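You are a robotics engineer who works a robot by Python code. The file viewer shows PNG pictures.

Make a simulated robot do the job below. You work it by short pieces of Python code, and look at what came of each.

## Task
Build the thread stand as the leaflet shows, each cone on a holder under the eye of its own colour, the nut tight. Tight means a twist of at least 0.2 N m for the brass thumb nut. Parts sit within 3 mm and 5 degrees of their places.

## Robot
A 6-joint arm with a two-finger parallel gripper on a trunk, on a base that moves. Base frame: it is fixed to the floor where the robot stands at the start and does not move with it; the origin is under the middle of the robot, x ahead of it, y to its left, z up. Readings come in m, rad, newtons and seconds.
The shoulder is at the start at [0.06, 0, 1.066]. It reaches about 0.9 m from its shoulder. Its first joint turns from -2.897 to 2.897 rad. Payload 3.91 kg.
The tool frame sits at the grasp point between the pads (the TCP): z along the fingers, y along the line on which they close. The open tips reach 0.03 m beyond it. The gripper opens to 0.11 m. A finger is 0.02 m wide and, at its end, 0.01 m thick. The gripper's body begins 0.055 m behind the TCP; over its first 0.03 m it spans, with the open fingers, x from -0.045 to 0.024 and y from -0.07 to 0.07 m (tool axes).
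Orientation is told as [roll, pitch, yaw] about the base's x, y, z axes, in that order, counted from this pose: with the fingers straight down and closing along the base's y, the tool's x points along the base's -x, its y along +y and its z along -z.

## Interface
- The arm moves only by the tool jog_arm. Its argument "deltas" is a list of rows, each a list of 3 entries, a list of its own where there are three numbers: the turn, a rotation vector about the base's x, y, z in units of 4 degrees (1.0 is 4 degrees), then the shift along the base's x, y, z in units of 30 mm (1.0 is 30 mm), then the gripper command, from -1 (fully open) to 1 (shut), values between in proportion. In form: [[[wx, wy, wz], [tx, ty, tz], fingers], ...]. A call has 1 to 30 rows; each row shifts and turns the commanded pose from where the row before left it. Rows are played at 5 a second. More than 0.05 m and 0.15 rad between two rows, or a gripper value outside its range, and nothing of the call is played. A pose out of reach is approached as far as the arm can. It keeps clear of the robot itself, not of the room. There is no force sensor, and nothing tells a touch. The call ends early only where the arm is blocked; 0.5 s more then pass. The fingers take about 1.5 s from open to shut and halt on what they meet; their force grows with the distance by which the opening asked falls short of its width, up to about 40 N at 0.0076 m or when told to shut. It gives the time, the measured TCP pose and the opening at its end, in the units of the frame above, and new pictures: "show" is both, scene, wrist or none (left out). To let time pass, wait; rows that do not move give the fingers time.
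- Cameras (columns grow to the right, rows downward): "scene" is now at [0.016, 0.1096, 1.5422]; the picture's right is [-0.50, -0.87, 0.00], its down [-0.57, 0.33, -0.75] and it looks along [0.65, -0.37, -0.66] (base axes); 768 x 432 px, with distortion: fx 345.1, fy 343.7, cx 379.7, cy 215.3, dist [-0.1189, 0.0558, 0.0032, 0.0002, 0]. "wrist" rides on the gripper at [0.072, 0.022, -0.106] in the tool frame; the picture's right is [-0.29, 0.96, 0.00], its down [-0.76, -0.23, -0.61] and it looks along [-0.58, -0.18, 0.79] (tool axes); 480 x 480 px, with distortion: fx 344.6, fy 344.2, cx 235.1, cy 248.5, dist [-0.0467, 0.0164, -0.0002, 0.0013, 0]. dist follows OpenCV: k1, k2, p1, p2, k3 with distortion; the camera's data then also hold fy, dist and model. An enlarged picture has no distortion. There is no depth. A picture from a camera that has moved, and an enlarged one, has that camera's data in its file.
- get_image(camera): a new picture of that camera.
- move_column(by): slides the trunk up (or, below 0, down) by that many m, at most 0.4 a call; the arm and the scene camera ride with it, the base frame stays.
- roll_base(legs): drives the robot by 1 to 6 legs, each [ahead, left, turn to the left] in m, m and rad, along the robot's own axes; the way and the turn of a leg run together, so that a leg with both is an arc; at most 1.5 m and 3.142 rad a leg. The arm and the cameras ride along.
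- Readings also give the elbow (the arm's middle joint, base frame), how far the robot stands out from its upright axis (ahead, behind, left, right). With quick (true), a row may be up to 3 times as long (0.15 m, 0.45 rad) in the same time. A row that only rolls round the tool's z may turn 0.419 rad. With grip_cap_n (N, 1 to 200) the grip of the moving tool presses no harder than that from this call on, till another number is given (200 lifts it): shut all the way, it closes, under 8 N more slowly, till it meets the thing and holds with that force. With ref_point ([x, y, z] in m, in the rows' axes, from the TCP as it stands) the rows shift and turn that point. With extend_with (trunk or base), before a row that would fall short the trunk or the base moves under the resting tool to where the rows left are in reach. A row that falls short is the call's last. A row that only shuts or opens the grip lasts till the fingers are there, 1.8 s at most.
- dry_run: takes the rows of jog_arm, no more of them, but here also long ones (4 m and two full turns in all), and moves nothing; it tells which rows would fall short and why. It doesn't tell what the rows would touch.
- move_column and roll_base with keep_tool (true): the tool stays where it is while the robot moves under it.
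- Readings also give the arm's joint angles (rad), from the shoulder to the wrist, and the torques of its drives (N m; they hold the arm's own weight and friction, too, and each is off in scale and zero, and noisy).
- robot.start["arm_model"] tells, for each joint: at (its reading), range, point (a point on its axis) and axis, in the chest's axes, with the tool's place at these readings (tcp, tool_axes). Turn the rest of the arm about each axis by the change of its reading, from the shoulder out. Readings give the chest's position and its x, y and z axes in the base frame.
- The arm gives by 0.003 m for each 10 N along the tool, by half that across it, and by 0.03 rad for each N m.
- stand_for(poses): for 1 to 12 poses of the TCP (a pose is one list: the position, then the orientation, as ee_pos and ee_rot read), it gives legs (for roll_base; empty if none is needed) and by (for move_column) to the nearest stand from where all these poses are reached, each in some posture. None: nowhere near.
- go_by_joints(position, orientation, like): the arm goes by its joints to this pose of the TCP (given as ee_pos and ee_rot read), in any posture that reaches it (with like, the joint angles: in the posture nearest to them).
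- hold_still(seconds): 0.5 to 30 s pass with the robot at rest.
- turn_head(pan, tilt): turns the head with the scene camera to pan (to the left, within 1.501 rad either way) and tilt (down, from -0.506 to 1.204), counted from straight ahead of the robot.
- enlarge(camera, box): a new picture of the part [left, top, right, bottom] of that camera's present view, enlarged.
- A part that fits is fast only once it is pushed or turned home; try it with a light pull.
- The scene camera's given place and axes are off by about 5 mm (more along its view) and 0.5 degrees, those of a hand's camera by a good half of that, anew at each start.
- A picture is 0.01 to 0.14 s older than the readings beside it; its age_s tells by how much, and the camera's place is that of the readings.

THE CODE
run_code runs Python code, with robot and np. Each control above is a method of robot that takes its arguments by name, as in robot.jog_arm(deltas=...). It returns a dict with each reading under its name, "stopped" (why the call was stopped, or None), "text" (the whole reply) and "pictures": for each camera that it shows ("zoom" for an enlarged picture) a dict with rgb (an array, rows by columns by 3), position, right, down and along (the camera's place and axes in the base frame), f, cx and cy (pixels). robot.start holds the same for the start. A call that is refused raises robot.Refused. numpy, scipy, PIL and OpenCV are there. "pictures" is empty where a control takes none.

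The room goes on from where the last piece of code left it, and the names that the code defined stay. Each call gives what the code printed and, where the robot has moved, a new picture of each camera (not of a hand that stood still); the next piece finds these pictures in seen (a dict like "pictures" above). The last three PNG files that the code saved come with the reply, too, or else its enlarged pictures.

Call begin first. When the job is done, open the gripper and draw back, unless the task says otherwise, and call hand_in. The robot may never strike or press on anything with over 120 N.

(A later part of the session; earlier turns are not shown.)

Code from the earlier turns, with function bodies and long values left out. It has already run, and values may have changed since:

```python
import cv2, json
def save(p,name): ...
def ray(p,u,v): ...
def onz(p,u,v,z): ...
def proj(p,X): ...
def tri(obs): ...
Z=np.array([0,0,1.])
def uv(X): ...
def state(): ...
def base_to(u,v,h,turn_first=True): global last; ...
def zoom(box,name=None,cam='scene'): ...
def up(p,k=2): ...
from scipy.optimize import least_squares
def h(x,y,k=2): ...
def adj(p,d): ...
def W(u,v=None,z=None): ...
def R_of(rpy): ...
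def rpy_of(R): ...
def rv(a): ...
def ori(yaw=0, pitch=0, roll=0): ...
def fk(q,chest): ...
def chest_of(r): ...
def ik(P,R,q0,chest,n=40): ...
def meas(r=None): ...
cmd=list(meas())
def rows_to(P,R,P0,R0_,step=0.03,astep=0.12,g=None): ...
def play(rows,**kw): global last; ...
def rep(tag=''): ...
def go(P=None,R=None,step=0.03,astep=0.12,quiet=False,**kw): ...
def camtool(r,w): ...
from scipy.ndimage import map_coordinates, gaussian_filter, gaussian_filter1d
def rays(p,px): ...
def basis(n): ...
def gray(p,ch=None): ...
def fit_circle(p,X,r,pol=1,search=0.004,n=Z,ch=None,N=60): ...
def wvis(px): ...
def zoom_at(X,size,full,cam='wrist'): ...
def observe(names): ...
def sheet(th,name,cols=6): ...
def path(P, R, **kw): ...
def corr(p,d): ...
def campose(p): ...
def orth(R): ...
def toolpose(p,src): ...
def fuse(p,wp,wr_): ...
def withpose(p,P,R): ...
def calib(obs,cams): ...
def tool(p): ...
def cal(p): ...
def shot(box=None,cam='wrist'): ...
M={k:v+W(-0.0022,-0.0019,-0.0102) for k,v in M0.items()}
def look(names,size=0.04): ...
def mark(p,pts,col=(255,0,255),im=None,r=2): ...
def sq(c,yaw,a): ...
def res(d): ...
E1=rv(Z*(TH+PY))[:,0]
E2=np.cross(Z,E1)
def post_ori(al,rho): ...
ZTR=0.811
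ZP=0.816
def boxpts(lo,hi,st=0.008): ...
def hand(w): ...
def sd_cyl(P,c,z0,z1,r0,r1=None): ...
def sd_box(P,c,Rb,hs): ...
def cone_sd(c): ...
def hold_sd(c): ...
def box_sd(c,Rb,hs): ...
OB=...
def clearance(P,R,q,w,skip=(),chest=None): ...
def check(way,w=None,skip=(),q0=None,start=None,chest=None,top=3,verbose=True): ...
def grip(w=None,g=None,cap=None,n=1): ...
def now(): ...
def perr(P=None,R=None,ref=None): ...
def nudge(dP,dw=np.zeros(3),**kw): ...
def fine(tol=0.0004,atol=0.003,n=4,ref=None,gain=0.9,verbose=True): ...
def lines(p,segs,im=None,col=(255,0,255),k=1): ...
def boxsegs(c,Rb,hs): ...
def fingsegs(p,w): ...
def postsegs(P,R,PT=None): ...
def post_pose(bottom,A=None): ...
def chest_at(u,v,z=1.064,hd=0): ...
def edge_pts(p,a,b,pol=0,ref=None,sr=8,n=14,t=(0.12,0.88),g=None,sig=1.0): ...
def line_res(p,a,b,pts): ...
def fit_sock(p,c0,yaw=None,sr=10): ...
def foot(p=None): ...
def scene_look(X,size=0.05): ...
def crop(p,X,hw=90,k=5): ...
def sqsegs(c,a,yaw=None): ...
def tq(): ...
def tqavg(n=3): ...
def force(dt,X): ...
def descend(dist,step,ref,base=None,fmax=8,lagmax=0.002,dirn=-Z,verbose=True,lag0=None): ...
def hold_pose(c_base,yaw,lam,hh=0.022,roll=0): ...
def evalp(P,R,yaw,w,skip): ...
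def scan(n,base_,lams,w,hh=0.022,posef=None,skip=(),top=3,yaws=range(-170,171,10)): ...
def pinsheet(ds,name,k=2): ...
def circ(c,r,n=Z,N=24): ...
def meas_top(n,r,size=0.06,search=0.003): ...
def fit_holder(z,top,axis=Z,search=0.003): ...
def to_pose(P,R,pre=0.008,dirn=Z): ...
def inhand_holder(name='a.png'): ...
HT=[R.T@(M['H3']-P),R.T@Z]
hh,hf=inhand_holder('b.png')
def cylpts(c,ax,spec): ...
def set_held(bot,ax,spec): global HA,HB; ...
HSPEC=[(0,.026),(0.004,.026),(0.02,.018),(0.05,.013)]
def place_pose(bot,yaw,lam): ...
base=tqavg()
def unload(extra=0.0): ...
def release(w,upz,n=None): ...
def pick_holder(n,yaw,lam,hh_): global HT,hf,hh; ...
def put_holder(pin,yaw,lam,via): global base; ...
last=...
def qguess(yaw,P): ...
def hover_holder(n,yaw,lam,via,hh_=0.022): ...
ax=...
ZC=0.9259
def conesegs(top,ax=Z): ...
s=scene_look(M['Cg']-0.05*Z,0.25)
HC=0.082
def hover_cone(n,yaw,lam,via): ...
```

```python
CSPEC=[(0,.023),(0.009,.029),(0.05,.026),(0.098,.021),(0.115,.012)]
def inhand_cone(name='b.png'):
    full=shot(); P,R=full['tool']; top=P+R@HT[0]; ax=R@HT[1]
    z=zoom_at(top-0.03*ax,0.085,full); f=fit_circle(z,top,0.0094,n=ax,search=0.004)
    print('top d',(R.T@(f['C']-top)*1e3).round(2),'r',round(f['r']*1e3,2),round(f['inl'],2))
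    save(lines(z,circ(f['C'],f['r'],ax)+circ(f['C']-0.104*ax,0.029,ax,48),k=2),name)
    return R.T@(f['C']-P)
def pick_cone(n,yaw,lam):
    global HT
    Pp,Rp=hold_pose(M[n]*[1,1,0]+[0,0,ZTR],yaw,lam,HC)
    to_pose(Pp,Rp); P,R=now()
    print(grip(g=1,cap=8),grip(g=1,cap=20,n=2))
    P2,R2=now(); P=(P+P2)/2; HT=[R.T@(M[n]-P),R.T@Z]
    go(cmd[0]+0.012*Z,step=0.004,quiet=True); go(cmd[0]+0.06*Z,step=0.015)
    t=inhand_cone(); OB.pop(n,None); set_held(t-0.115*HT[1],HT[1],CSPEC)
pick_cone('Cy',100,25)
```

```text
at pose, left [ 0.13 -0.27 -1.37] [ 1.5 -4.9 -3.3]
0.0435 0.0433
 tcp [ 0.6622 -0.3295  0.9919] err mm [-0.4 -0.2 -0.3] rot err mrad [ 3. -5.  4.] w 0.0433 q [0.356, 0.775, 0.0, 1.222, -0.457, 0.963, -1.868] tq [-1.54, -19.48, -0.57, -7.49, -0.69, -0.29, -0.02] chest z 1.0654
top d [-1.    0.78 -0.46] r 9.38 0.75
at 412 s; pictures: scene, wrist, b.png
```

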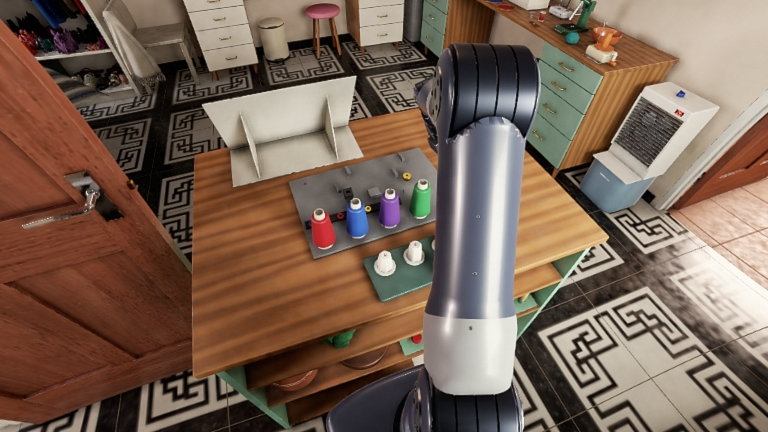

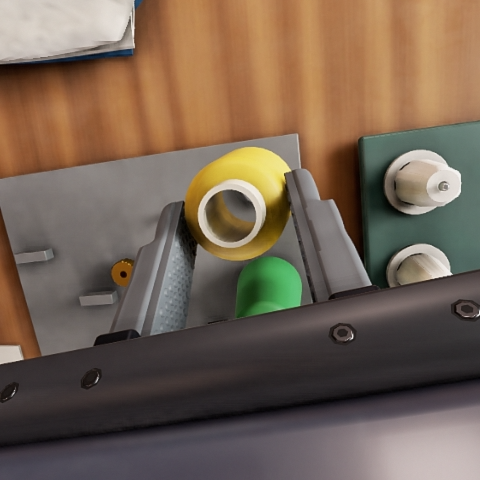

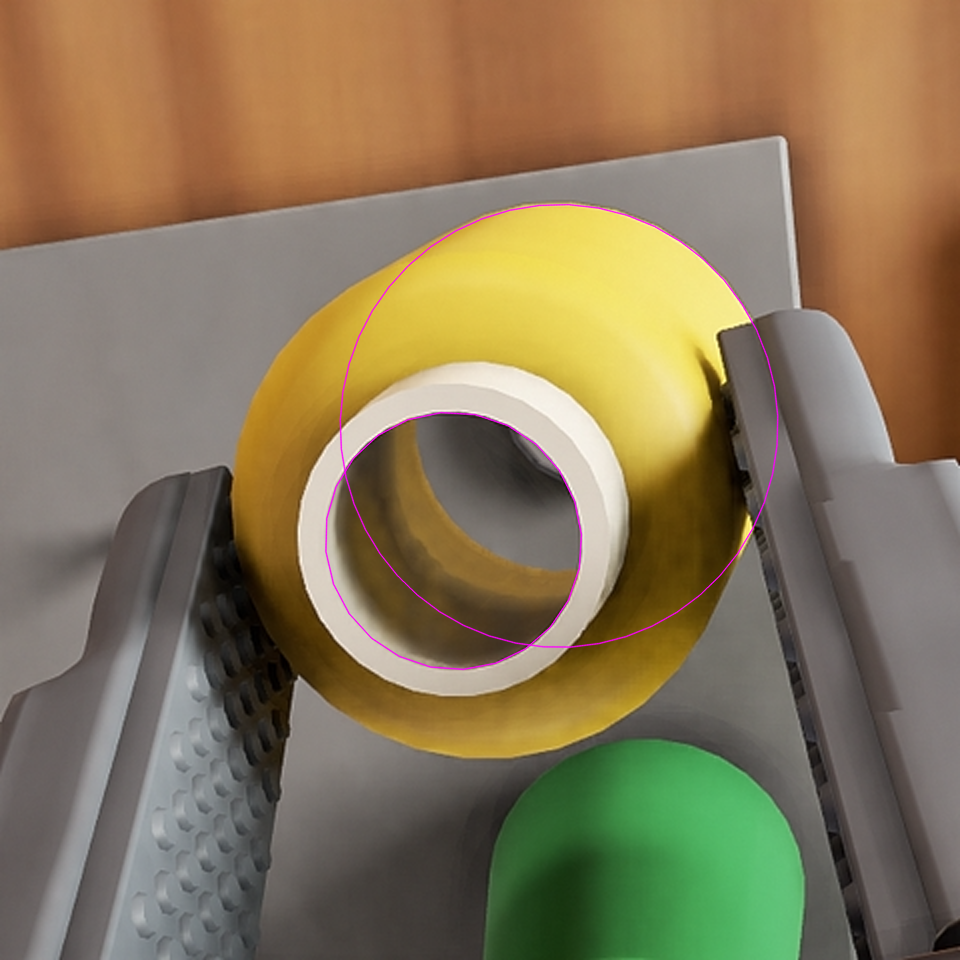

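```python
def put_cone(pin,yaw,lam,via,zt=1.075):
    global base
    Pq,Rq=place_pose(M[pin]+0.006*Z,yaw,lam); Ps,_=place_pose(M[pin]*[1,1,0]+[0,0,ZP+0.004],yaw,lam)
    way=[(cmd[0]*[1,1,0]+[0,0,zt],cmd[1])]+[(p_,Rq if r_ is None else r_) for p_,r_ in via]+[(Pq*[1,1,0]+[0,0,zt],Rq),(Pq+0.012*Z,Rq),(Pq,Rq),(Ps,Rq)]
    if check(way,skip=[('held',pin),('held','h'+pin),('held','plate'),('held','table')],top=4)<0.012: print('NOT CLEAR'); return False
    for P,R in way[:-2]: go(P,R,quiet=True,step=0.02,astep=0.08)
    inhand_cone('b.png')
    go(Pq,Rq,step=0.006,quiet=True); fine(ref=HB,atol=0.008,tol=0.0006,n=3)
    go(cmd[0]-0.001*Z,quiet=True); base=tqavg()
    ok,log=descend(0.042,0.007,HB,base,fmax=5,lagmax=0.003)
    if ok: ok,log=descend(0.022,0.002,HB,base,fmax=8,lagmax=0.004)
    inhand_cone('a.png')
    return log[-1][1][2]
print(put_cone('P2',70,25,[(W(0.63,-0.15,1.075),None)]))
```

```text
[ 0.663 -0.329  1.075] q [ 0.35  0.68  1.12 -0.41  1.15 -1.96] ikerr 0.0000 lim 0.86 dq 0.04 sing 1.00 [('held/Cg', 40), ('fing/Cg', 86), ('held/tray', 87), ('held/hP4', 97)]
[ 0.63  -0.15   1.075] q [ 0.02  0.64  1.2  -0.41  1.48 -1.16] ikerr 0.0000 lim 0.53 dq 0.07 sing 1.17 [('held/Cp', 39), ('held/Cg', 39), ('held/Cb', 71), ('body/post', 104)]
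[ 0.533 -0.167  1.075] q [ 0.06  0.39  1.56 -0.43  1.35 -1.15] ikerr 0.0000 lim 0.55 dq 0.07 sing 1.35 [('held/post', 34), ('held/Cp', 41), ('fing/post', 41), ('body/post', 75)]
[ 0.533 -0.167  0.998] q [ 0.06  0.51  1.66 -0.46  1.16 -1.05] ikerr 0.0000 lim 0.70 dq 0.04 sing 1.16 [('cam/post', 32), ('held/post', 34), ('fing/post', 41), ('held/hP1', 47)]
[ 0.533 -0.167  0.986] q [ 0.06  0.53  1.67 -0.46  1.13 -1.03] ikerr 0.0000 lim 0.88 dq 0.03 sing 1.13 [('cam/post', 22), ('held/post', 34), ('held/hP1', 41), ('fing/post', 41)]
[ 0.533 -0.167  0.93 ] q [ 0.06  0.65  1.71 -0.5   0.99 -0.95] ikerr 0.0000 lim 0.93 dq 0.05 sing 0.99 [('cam/post', 14), ('held/sock', 22), ('held/hP1', 25), ('held/hP3', 27)]
top d [-1.    0.76 -0.46] r 9.39 0.82
fine 2 left mm [-0.04  0.34 -0.29] mrad [-2.2 -0.   2.5]
7.0 ref [ 0.5289 -0.1791  0.8689] off [ 0.9 -1.1  0.7] rot [ 2.  0. -3.] F [ 0.1 -0.4 -0.6] w 0.0433
14.0 ref [ 0.5286 -0.1796  0.8611] off [ 0.6 -1.6 -0.1] rot [ 1.  2. -3.] F [-0.3  0.  -0.5] w 0.0433
21.0 ref [ 0.5291 -0.1788  0.8547] off [ 1.  -0.9  0.5] rot [ 0.  1. -2.] F [ 0.2 -0.5 -0.8] w 0.0433
28.0 ref [ 0.5292 -0.178   0.8474] off [ 1.2 -0.1  0.2] rot [ 1. -0. -3.] F [ 0.2 -0.4 -1.2] w 0.0433
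35.0 ref [ 0.5293 -0.1789  0.8405] off [ 1.3 -1.   0.3] rot [ 1.  1. -4.] F [ 0.3 -0.  -0. ] w 0.0433
42.0 ref [ 0.5282 -0.1786  0.8338] off [ 0.2 -0.7  0.7] rot [ 2. -1. -3.] F [-0.1 -0.2 -0.4] w 0.0433
2.0 ref [ 0.5286 -0.1786  0.8313] off [ 0.6 -0.7  0.1] rot [ 1. -1. -3.] F [0.2 0.2 0.4] w 0.0433
4.0 ref [ 0.529  -0.1785  0.8289] off [ 1.  -0.5 -0.3] rot [ 1.  0. -3.] F [ 0.3  0.  -0.4] w 0.0433
6.0 ref [ 0.5287 -0.1787  0.827 ] off [ 0.7 -0.7 -0.2] rot [ 2. -0. -3.] F [0.1 0.  0.1] w 0.0433
8.0 ref [ 0.5278 -0.179   0.8257] off [-0.2 -1.1  0.5] rot [ 1.  1. -2.] F [0.2 0.4 0.4] w 0.0433
10.0 ref [ 0.5284 -0.1797  0.8235] off [ 0.3 -1.7  0.3] rot [ 2.  0. -3.] F [0.4 0.1 0.7] w 0.0433
12.0 ref [ 0.5283 -0.18    0.8218] off [ 0.3 -2.   0.7] rot [ 1. -1. -3.] F [ 0.5 -0.3 -0. ] w 0.0433
14.0 ref [ 0.5283 -0.1798  0.8198] off [ 0.3 -1.9  0.6] rot [ 1.  0. -3.] F [ 0.4 -0.4 -0.7] w 0.0433
16.0 ref [ 0.528  -0.1797  0.8191] off [-0.1 -1.8  2. ] rot [-2. -0. -2.] F [ 0.8 -0.8  5.5] w 0.0433
18.0 ref [ 0.5283 -0.1801  0.819 ] off [ 0.3 -2.2  3.8] rot [-3.  2. -2.] F [-1.1 -1.2 10.9] w 0.0433
contact
top d [-0.92  0.72 -0.43] r 9.38 0.83
0.8189751878989812
at 430 s; pictures: scene, wrist, b.png, a.png
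```

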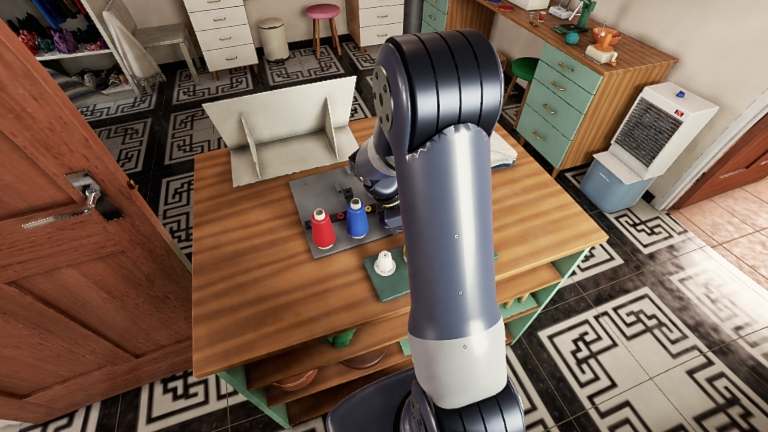

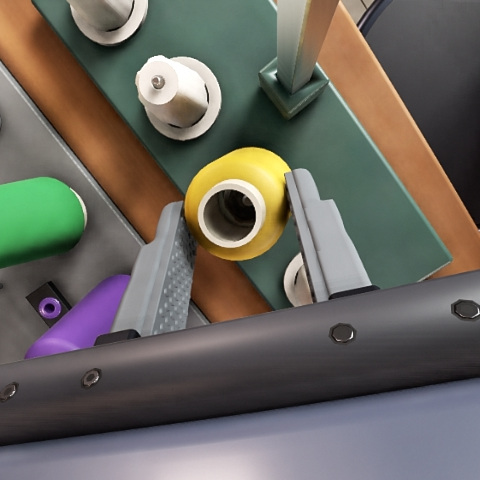

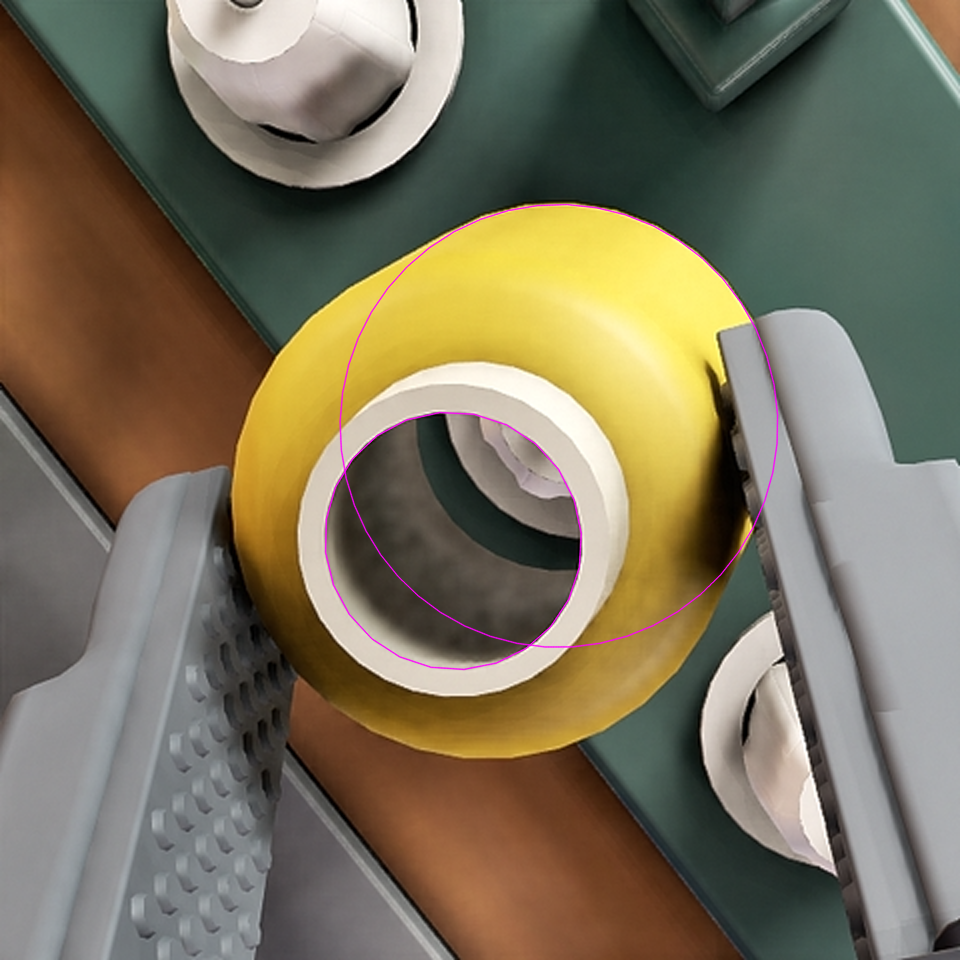

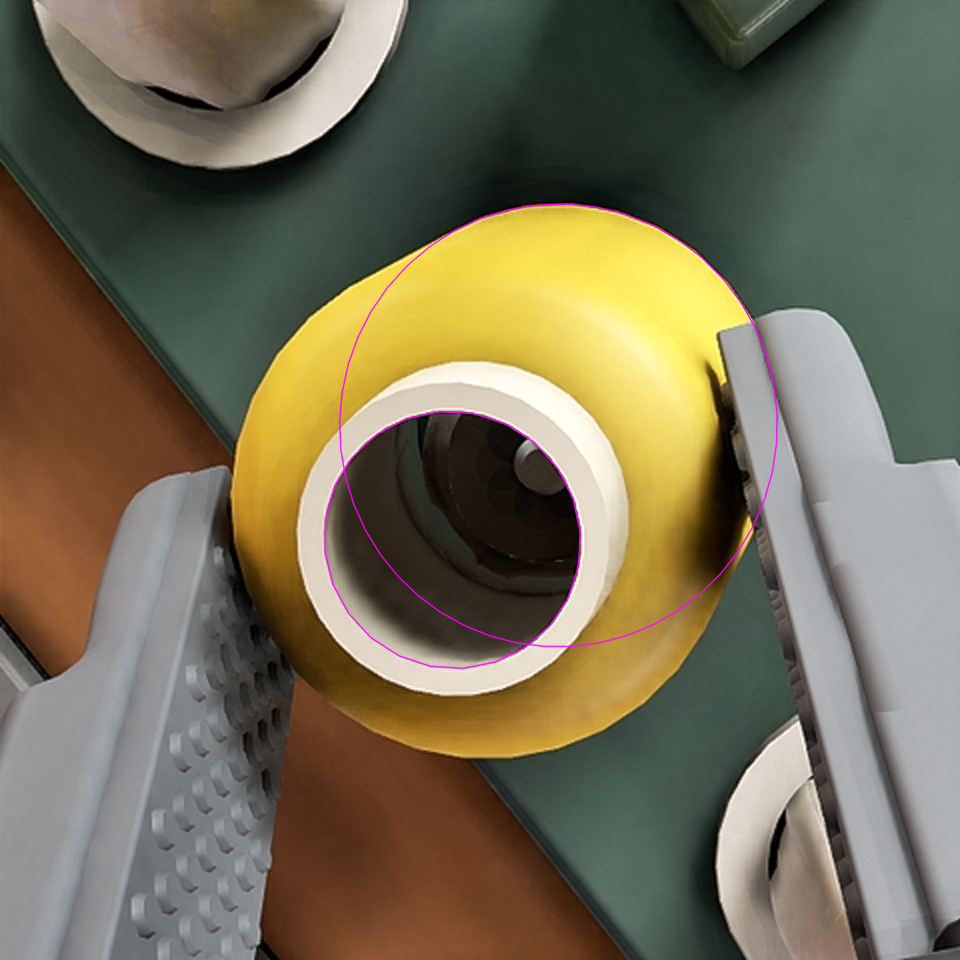

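```python
def centre_down(pin,n=3):
    unload(); go(cmd[0]+0.0025*Z,quiet=True)
    for i in range(n+1):
        P,R=now(); e=M[pin]-(P+R@HB); e[2]=0; print('centre err',(uv(e)*1e3).round(2))
        if np.linalg.norm(e)<0.0006 or i==n: break
        nudge(e*0.7)
    b=tqavg(); ok,log=descend(0.007,0.001,HB,b,fmax=4.5,lagmax=0.003,verbose=False)
    print('seat',(uv(log[-1][1]-M[pin]*[1,1,0]-ZP*Z)*1e3).round(1),uv(log[-1][2]).round(1))
centre_down('P2')
def top_check(pin,name='a.png'):
    top=M[pin]*[1,1,0]+[0,0,0.9342]; z=zoom_at(top-0.03*Z,0.085,shot()); f=fit_circle(z,top,0.0094,search=0.005)
    print(pin,'cone top off mm',(uv(f['C']-top)*1e3).round(2),'r',round(f['r']*1e3,2),round(f['inl'],2))
    save(lines(z,circ(top,0.0094)+circ(top-0.104*Z,0.029,Z,48),k=2),name); OB['c'+pin]=cone_sd(top)
release(0.066,0.055); top_check('P2')
```

```text
centre err [-0.56  1.7   0.  ]
centre err [-1.04 -0.16  0.  ]
centre err [0.94 0.05 0.  ]
centre err [ 1.01 -0.2   0.  ]
contact
seat [-0.1  0.6  3.8] [-0.4 -1.1  5.3]
P2 cone top off mm [0.43 1.04 0.  ] r 9.42 0.88
at 438 s; pictures: scene, wrist, a.png
```

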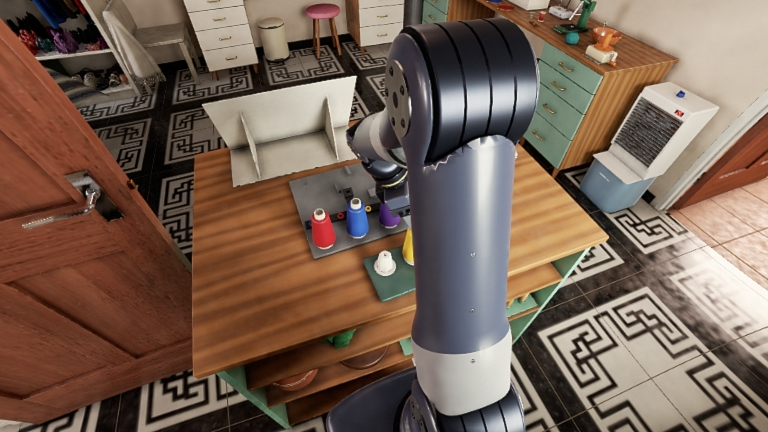

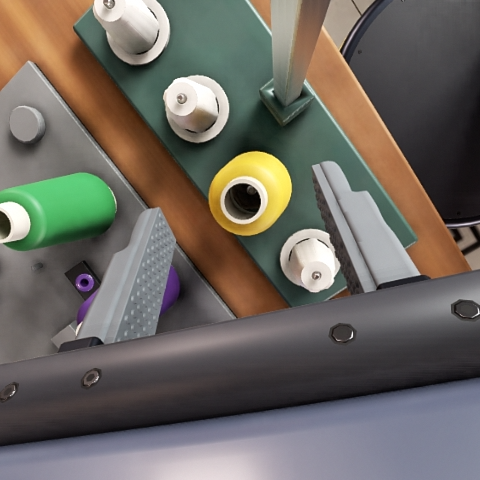

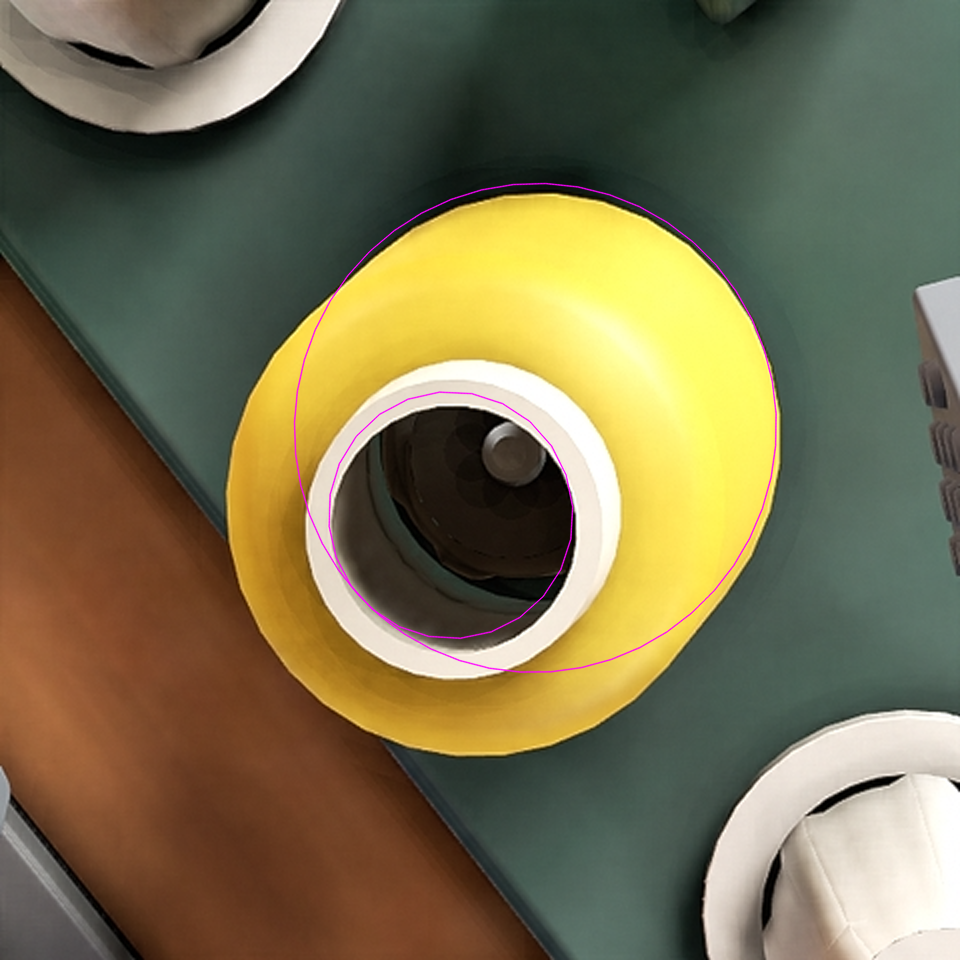

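```python
if hover_cone('Cp',95,25,[(cmd[0]*[1,1,0]+[0,0,1.02]+0.01*E1+0.01*E2,cmd[1]),(W(0.65,-0.15,1.02),None)]):
    pick_cone('Cp',95,25)
```

```text
[ 0.542 -0.156  1.02 ] q [ 0.03  0.5   1.6  -0.44  1.23 -1.06] ikerr 0.0000 lim 0.78 dq 0.05 sing 1.18 [('cam/post', 39), ('fing/cP2', 43), ('fing/post', 48), ('body/post', 71)]
[ 0.65 -0.15  1.02] q [ 0.01  0.66  1.34 -0.48  1.15 -1.46] ikerr 0.0000 lim 0.79 dq 0.06 sing 1.15 [('fing/cP2', 57), ('fing/post', 59), ('cam/post', 61), ('body/post', 80)]
[ 0.657 -0.149  0.975] q [ 0.    0.74  1.35 -0.5   1.07 -1.4 ] ikerr 0.0000 lim 0.89 dq 0.03 sing 1.07 [('fing/cP2', 71), ('fing/Cb', 73), ('fing/Cg', 78), ('body/Cb', 80)]
[ 0.657 -0.149  0.92 ] q [ 0.    0.83  1.39 -0.54  0.96 -1.33] ikerr 0.0000 lim 0.98 dq 0.04 sing 0.96 [('body/Cb', 25), ('fing/Cb', 49), ('wrist2/Cb', 54), ('fing/cP2', 58)]
[-0.0009 -0.      0.    ] 0.009376705423527795 0.8
at pose, left [ 1.39  0.22 -0.54] [-0.4 -5.3  0.3]
0.0431 0.0425
 tcp [ 0.6538 -0.1499  0.9929] err mm [-2.2 -0.9  0.7] rot err mrad [-1.  2. -1.] w 0.0426 q [0.007, 0.702, 0.0, 1.349, -0.49, 1.103, -1.429] tq [-1.63, -17.31, 0.03, -6.69, -0.75, 0.05, -0.1] chest z 1.0655
top d [-0.7   2.39 -0.31] r 9.36 0.73
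at 449 s; pictures: scene, wrist, a.png, b.png
```

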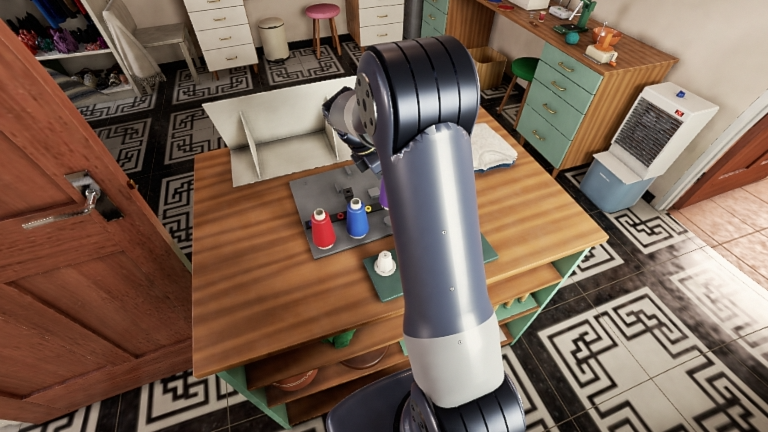

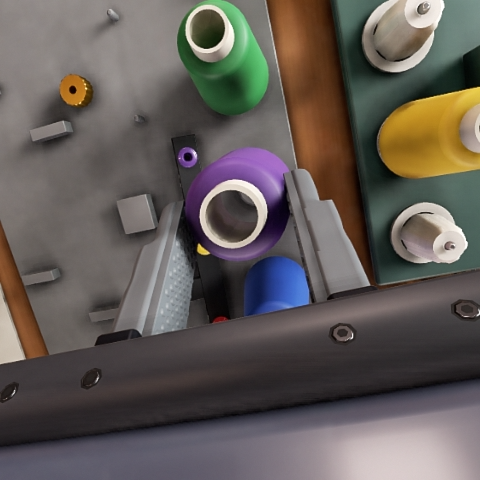

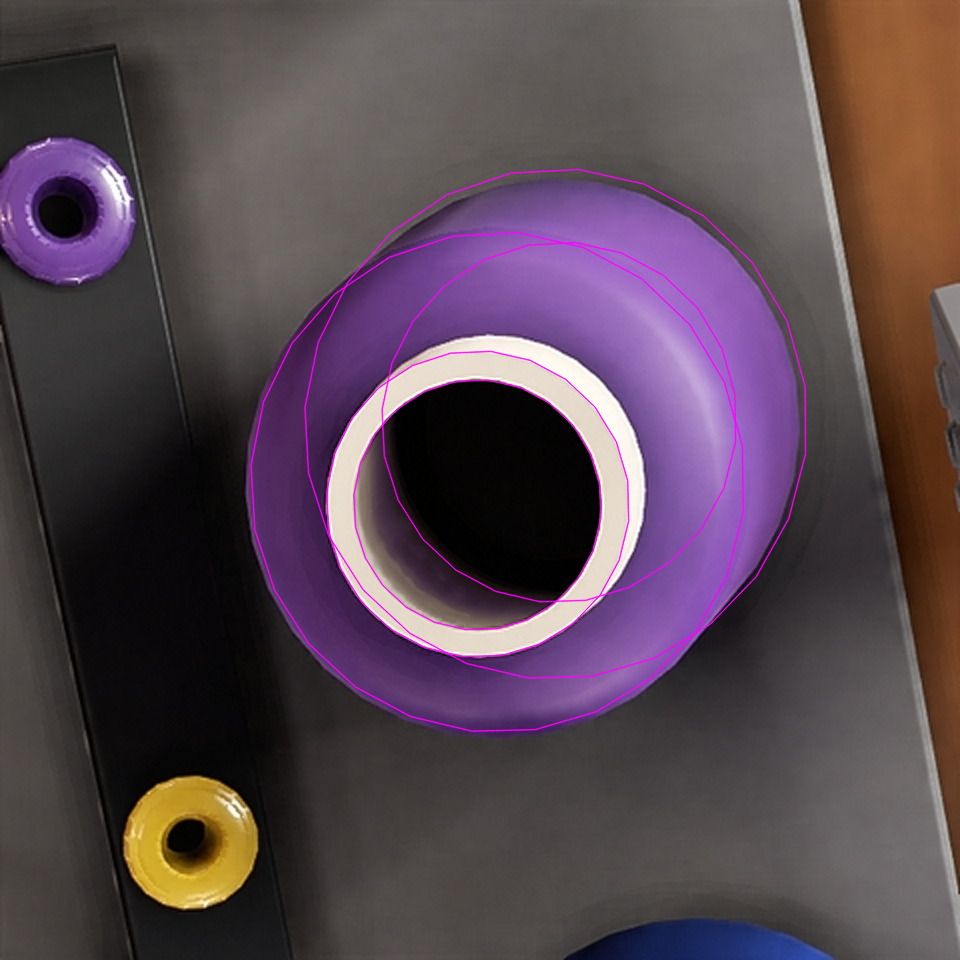

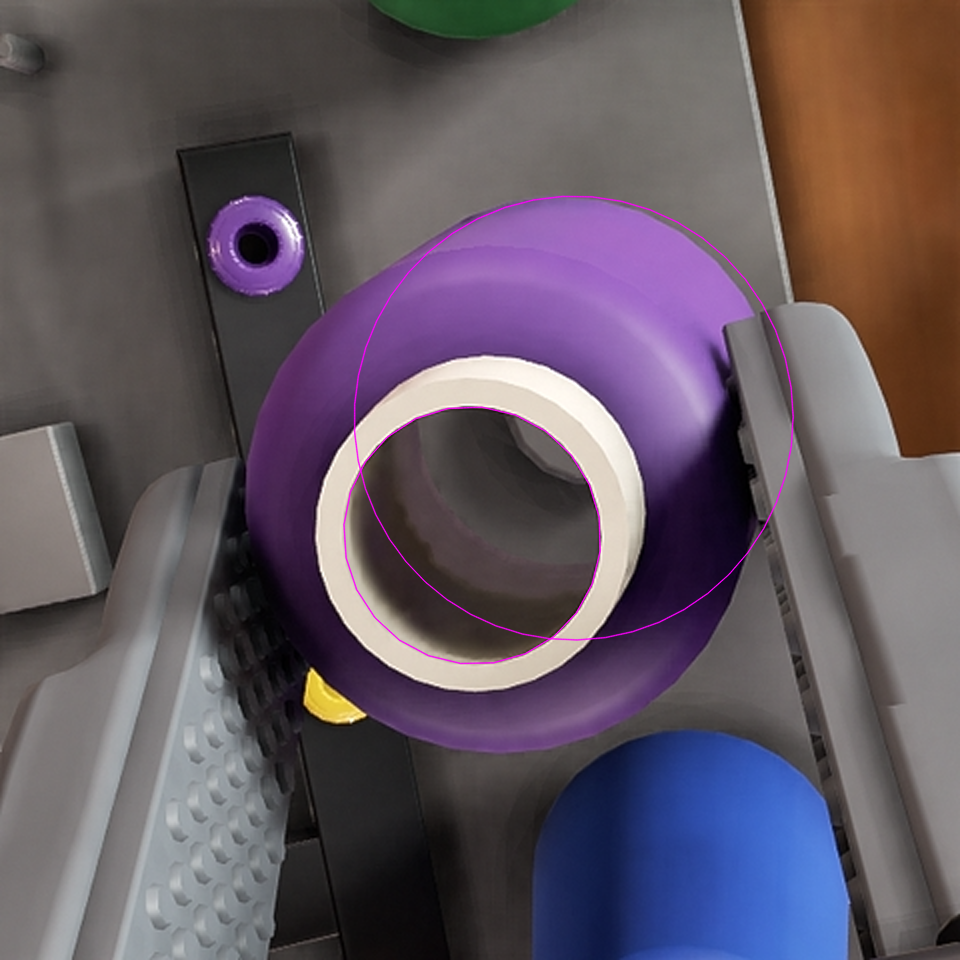

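```python
def cone_axis(name='c.png'):
    full=shot(); P,R=full['tool']; top=P+R@HT[0]; ax=R@HT[1]
    z=zoom_at(top-0.03*ax,0.085,full); f=fit_circle(z,top,0.0094,n=ax,search=0.004); top=f['C']
    hsv=cv2.cvtColor(z['rgb'],cv2.COLOR_RGB2HSV).astype(float); a_=z['rgb'].astype(float); ch=gaussian_filter(a_.max(2)-a_.min(2),0.8)
    c=top-0.104*ax; a,b=basis(ax); th=np.linspace(0,2*np.pi,120,endpoint=False); D=np.cos(th)[:,None]*a+np.sin(th)[:,None]*b
    px=proj(z,c+0.029*D)-proj(z,c); ang=np.degrees(np.arctan2(-px[:,1],px[:,0])); m=(ang>36)&(ang<122); D=D[m]
    ts=np.linspace(-0.004,0.004,161); q=proj(z,(c+(0.029+ts)[None,:,None]*D[:,None]).reshape(-1,3))
    I=map_coordinates(ch,[q[:,1],q[:,0]],order=1).reshape(len(D),-1); t=ts[gaussian_filter1d(I,3,axis=1,order=1).argmin(1)]
    s=least_squares(lambda x:(D@(x[0]*a+x[1]*b)-t*1e3),np.zeros(2),loss='cauchy',f_scale=0.1); c=c+(s.x[0]*a+s.x[1]*b)*1e-3
    A=(top-c)/np.linalg.norm(top-c); print('rim shift',(R.T@(s.x[0]*a+s.x[1]*b)).round(2),'res',np.median(np.abs(s.fun)).round(3),'axis',uv(A).round(3))
    save(lines(z,circ(top,f['r'],A)+circ(c,0.029,A,48),k=2),name)
    return R.T@(top-P),R.T@A,np.median(np.abs(s.fun))
t,A,r_=cone_axis()
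def put_cone(pin,yaw,lam,via,zt=1.075):
    global base
    Pq,Rq=place_pose(M[pin]+0.006*Z,yaw,lam); Ps,_=place_pose(M[pin]*[1,1,0]+[0,0,ZP+0.004],yaw,lam)
    way=[(cmd[0]*[1,1,0]+[0,0,zt],cmd[1])]+[(p_,Rq if r_ is None else r_) for p_,r_ in via]+[(Pq*[1,1,0]+[0,0,zt],Rq),(Pq+0.012*Z,Rq),(Pq,Rq),(Ps,Rq)]
    if check(way,skip=[('held',pin),('held','h'+pin),('held','plate'),('held','table')],top=4)<0.012: print('NOT CLEAR'); return False
    for P,R in way[:-2]: go(P,R,quiet=True,step=0.02,astep=0.08)
    inhand_cone('b.png')
    go(Pq,Rq,step=0.006,quiet=True); fine(ref=HB,atol=0.008,tol=0.0008,n=2)
    go(cmd[0]-0.001*Z,quiet=True); base=tqavg()
    ok,log=descend(0.049,0.007,HB,base,fmax=5,lagmax=0.003,verbose=False); print(uv(log[-1][1]).round(4),uv(log[-1][2]).round(1))
    if not ok: return False
    for i in range(9):
        P,R=now(); e=M[pin]-(P+R@HB); e[2]=0
        if np.linalg.norm(e)>0.0005: nudge(e*0.5-0.0003*Z); cmd[0]=cmd[0]-0.0003*Z
        ok,log=descend(0.0012,0.0012,HB,base,fmax=5,lagmax=0.004,lag0=np.zeros(3))
        if not ok: break
    off=log[-1][1]-M[pin]*[1,1,0]-ZP*Z; print('seat',(uv(off)*1e3).round(1))
    return (not ok) and abs(off[2]-0.0035)<0.0012 and np.linalg.norm(off[:2])<0.0013
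if r_<0.15:
    set_held(t-0.115*A,A,CSPEC); ok=put_cone('P1',100,25,[]); print(ok)
```

```text
rim shift [ 0.18 -1.61  0.07] res 0.033 axis [-0.019  0.001  1.   ]
[ 0.656 -0.149  1.075] q [ 0.01  0.61  1.24 -0.45  1.28 -1.53] ikerr 0.0000 lim 0.72 dq 0.04 sing 1.13 [('held/Cb', 40), ('held/Cg', 41), ('held/bar', 73), ('held/cP2', 80)]
[ 0.523 -0.089  1.075] q [-0.16  0.28  1.71 -0.47  1.21 -1.4 ] ikerr 0.0000 lim 0.74 dq 0.06 sing 1.21 [('held/cP2', 46), ('held/Cb', 60), ('held/Cg', 75), ('held/post', 93)]
[ 0.523 -0.089  0.998] q [-0.16  0.41  1.81 -0.52  1.   -1.28] ikerr 0.0000 lim 0.84 dq 0.04 sing 1.00 [('held/cP2', 26), ('held/hP2', 47), ('held/P2', 53), ('fing/cP2', 70)]
[ 0.523 -0.089  0.986] q [-0.16  0.43  1.82 -0.53  0.97 -1.26] ikerr 0.0000 lim 0.83 dq 0.03 sing 0.97 [('held/cP2', 25), ('held/hP2', 41), ('held/P2', 48), ('fing/cP2', 63)]
[ 0.523 -0.089  0.93 ] q [-0.16  0.56  1.86 -0.61  0.83 -1.14] ikerr 0.0000 lim 0.79 dq 0.05 sing 0.83 [('held/cP2', 19), ('held/hP2', 25), ('fing/hP1', 34), ('fing/P1', 34)]
top d [-0.59  2.68 -0.26] r 9.15 0.72
fine 2 left mm [-0.11  0.05  0.38] mrad [-1.7 -2.   2. ]
[ 0.5231 -0.1007  0.8265] [ 0.9 -0.6 -0.8]
1.2 ref [ 0.5229 -0.1001  0.8241] off [-1.2  0.5 -0.5] rot [ 1.  2. -2.] F [ 0.5 -0.2  0. ] w 0.0426
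1.2 ref [ 0.5249 -0.1     0.8229] off [ 0.8  0.6 -0.2] rot [ 2.  3. -3.] F [ 0.5 -0.7 -1.9] w 0.0426
1.2 ref [ 0.5243 -0.1016  0.8218] off [ 0.1 -1.   0.1] rot [ 1.  4. -3.] F [ 0.2 -0.3 -0.6] w 0.0426
1.2 ref [ 0.5238 -0.0996  0.8204] off [-0.3  1.   0.3] rot [ 2.  2. -2.] F [0.3 0.1 1.9] w 0.0426
1.2 ref [ 0.5236 -0.1001  0.8202] off [-0.5  0.4  1.5] rot [ 2.  2. -3.] F [-0.6  1.   5.8] w 0.0426
contact
seat [-0.5  0.4  4.2]
True
at 465 s; pictures: scene, wrist, c.png, b.png
```

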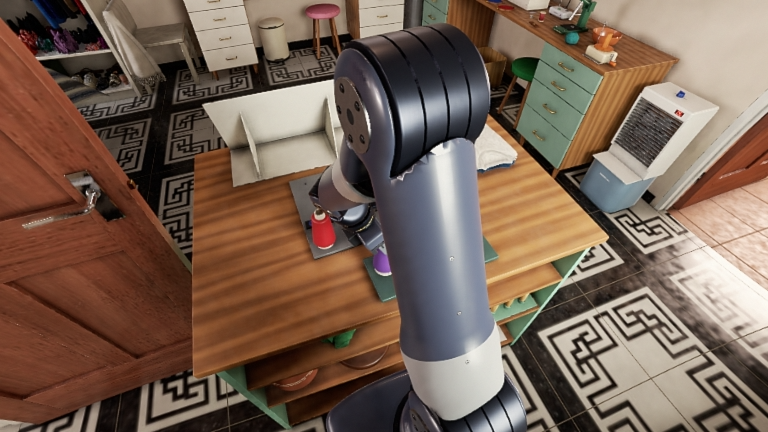

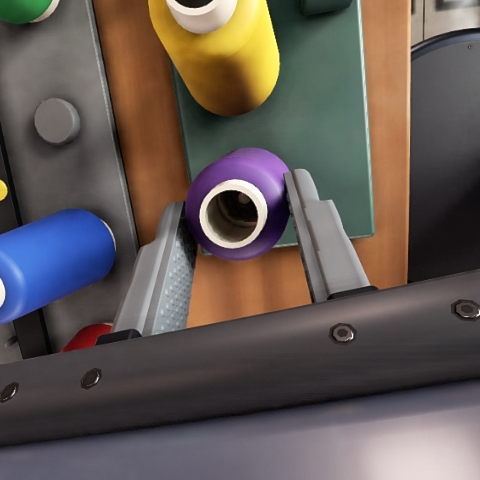

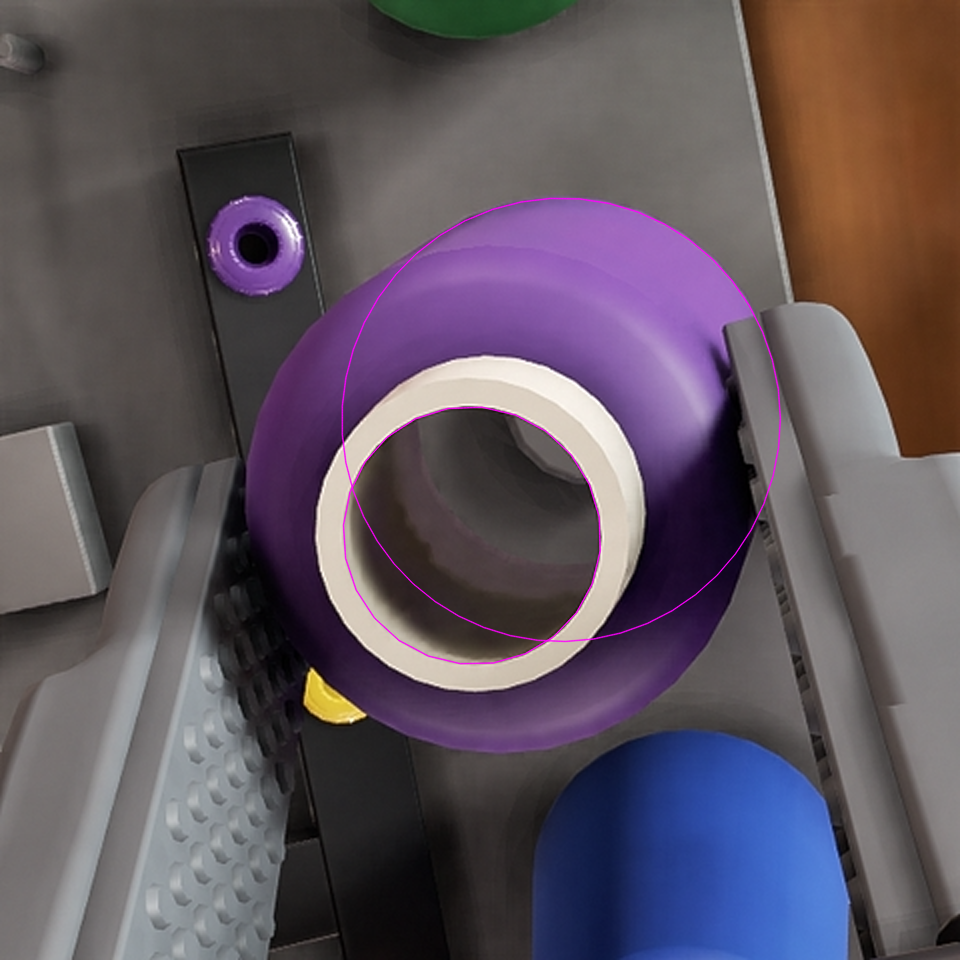

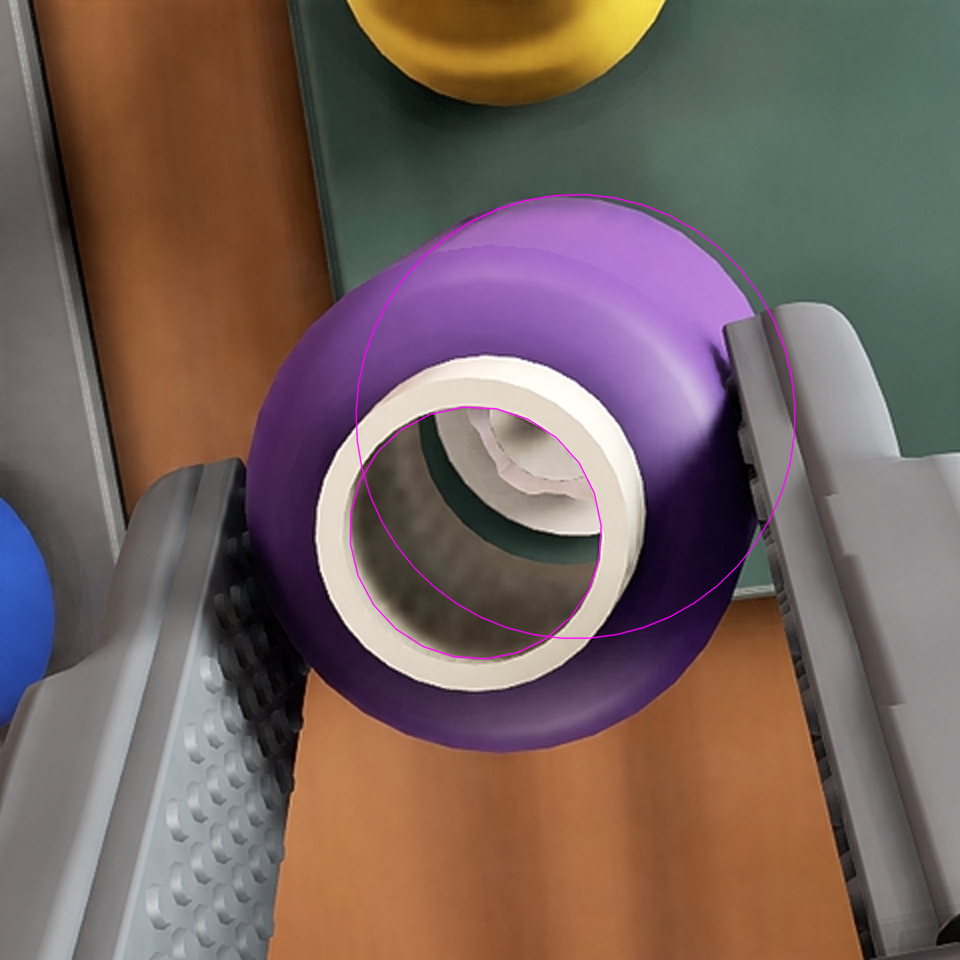

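```python
release(0.066,0.055); top_check('P1')
way=[(W(0.56,-0.05,1.06),cmd[1]),(W(0.60,-0.05,1.19),ori(30,0)),(W(0.60,-0.05,1.19),ori(-70,-10))]
if check(way)>0.02:
    for P,R in way: go(P,R,quiet=True)
    base_to(0.07,-0.30,0); cmd[:]=meas()
    last=robot.turn_head(pan=-0.05,tilt=0.85)
for n in('Cr','Cb'): scan(n,M[n]*[1,1,0]+[0,0,ZTR],(25,),0.066,hh=HC,top=10)
for n in('P3','P4'): scan(n,M[n]*[1,1,0]+[0,0,ZP+0.004],(25,),0.06,hh=HC,top=6,skip=['h'+n])
```

```text
P1 cone top off mm [-0.4   0.15  0.  ] r 9.4 0.77
[ 0.56 -0.05  1.06] q [-0.24  0.41  1.59 -0.46  1.23 -1.33] ikerr 0.0000 lim 0.77 dq 0.04 sing 1.01 [('fing/cP1', 37), ('fing/cP2', 74), ('fing/Cb', 80)]
[ 0.6  -0.05  1.19] q [-0.02  0.4   1.14  0.    1.61 -0.49] ikerr 0.0000 lim 0.40 dq 0.09 sing 1.28 [('fing/cP1', 110), ('fing/Cb', 120), ('fing/Cr', 132)]
[ 0.6  -0.05  1.19] q [0.05 0.43 1.1  0.16 1.68 1.19] ikerr 0.0000 lim 0.31 dq 0.10 sing 1.62 [('fing/post', 171), ('body/post', 181), ('fing/cP1', 227)]
base [ 0.074 -0.295  0.   ] 0.003 None
Cr 25 [(60, 90, 'fing/bar', np.float64(0.51)), (59, 100, 'fing/Cb', np.float64(0.62)), (57, 80, 'fing/Cb', np.float64(0.39)), (53, 110, 'fing/Cb', np.float64(0.73)), (51, 70, 'fing/Cb', np.float64(0.27)), (47, 120, 'fing/Cb', np.float64(0.84)), (40, 130, 'fing/Cb', np.float64(0.93)), (33, 140, 'fing/Cb', np.float64(1.02)), (27, 150, 'fing/Cb', np.float64(1.11)), (25, -50, 'body/Cb', np.float64(0.75))]
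Cb 25 [(44, -60, 'fing/hub', np.float64(0.99)), (44, -100, 'fing/hub', np.float64(1.3)), (42, -70, 'fing/hub', np.float64(1.07)), (42, -80, 'fing/hub', np.float64(1.16)), (42, -90, 'fing/hub', np.float64(1.23)), (40, -50, 'fing/Cr', np.float64(0.9)), (35, -110, 'body/cP1', np.float64(1.37)), (33, -40, 'fing/Cr', np.float64(0.82)), (30, -140, 'fing/Cr', np.float64(1.49)), (27, -30, 'fing/Cr', np.float64(0.73))]
P3 25 [(38, -60, 'fing/cP2', np.float64(1.57)), (36, -70, 'fing/post', np.float64(1.62)), (31, -50, 'fing/cP2', np.float64(1.52)), (29, -80, 'fing/post', np.float64(1.68)), (25, -40, 'fing/cP2', np.float64(1.47)), (24, -90, 'fing/post', np.float64(1.74))]
P4 25 [(72, -90, 'fing/hP3', np.float64(1.66)), (70, -80, 'fing/hP3', np.float64(1.6)), (67, -100, 'fing/hP3', np.float64(1.72)), (66, -70, 'fing/hP3', np.float64(1.55)), (63, -110, 'fing/hP3', np.float64(1.78)), (61, -60, 'fing/hP3', np.float64(1.5))]
at 479 s; pictures: scene, wrist, a.png
```

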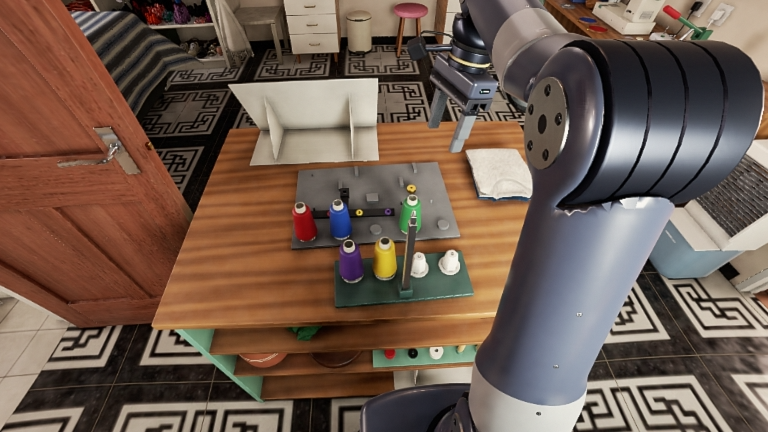

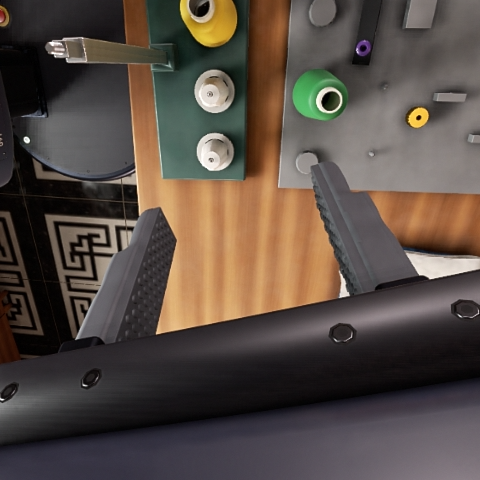

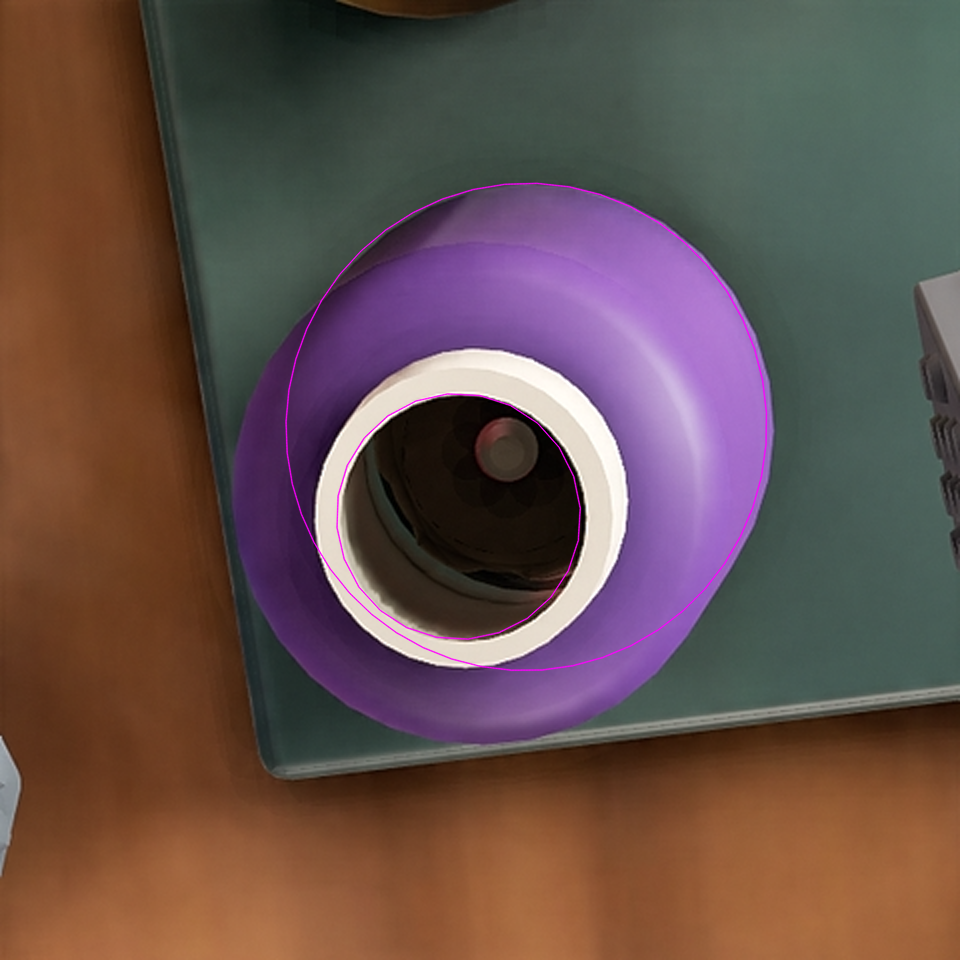

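```python
Pv1=hold_pose(M['P3']*[1,1,0]+[0,0,0.94]-0.05*E2+0.01*E1,-65,25); Pv2=hold_pose(M['P3']*[1,1,0]+[0,0,0.92]-0.06*E2,-90,25)
way=[(W(0.57,-0.34,1.10),ori(-65,-25)),Pv1,Pv2]
PV=[]; dd=[]
if check(way)>0.015:
    go(*way[0],quiet=True)
    for P,R in way[1:]:
        go(P,R,quiet=True,step=0.02); PV.append(look(['P3','P4']))
        for n in('P3','P4'):
            z=zoom_at(M[n]-0.03*Z,0.08,shot()); c=M[n]*[1,1,0]+[0,0,ZP+0.004]; ff=fit_circle(z,c,0.0258,pol=-1,search=0.003,N=90); print(n,(uv(ff['C']-c)*1e3).round(2),ff['r'],ff['inl'])
    pinsheet(PV,'a.png')
```

```text
[ 0.57 -0.34  1.1 ] q [0.26 0.56 1.23 0.33 1.63 0.85] ikerr 0.0000 lim 0.34 dq 0.05 sing 1.63 [('fing/post', 98), ('body/post', 152), ('fing/Cg', 161)]
[ 0.55  -0.317  0.989] q [0.22 0.64 1.48 0.35 1.32 0.78] ikerr 0.0000 lim 0.42 dq 0.05 sing 1.32 [('cam/post', 73), ('fing/Cg', 80), ('fing/P4', 89)]
[ 0.535 -0.328  0.969] q [0.29 0.58 1.66 0.48 1.09 1.02] ikerr 0.0000 lim 0.74 dq 0.06 sing 1.09 [('cam/post', 74), ('fing/P4', 74), ('fing/hP4', 75)]
P3 [ 0.41 -0.89  0.  ] 0.025836778583844523 1.0
P4 [-0.18 -0.8   0.  ] 0.025844376462507694 0.9
P3 [ 0.31 -1.45  0.  ] 0.025819560054006773 0.9111111111111111
P4 [-0.31 -1.27  0.  ] 0.025822149990557677 0.9888888888888889
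at 483 s; pictures: scene, wrist, a.png
```

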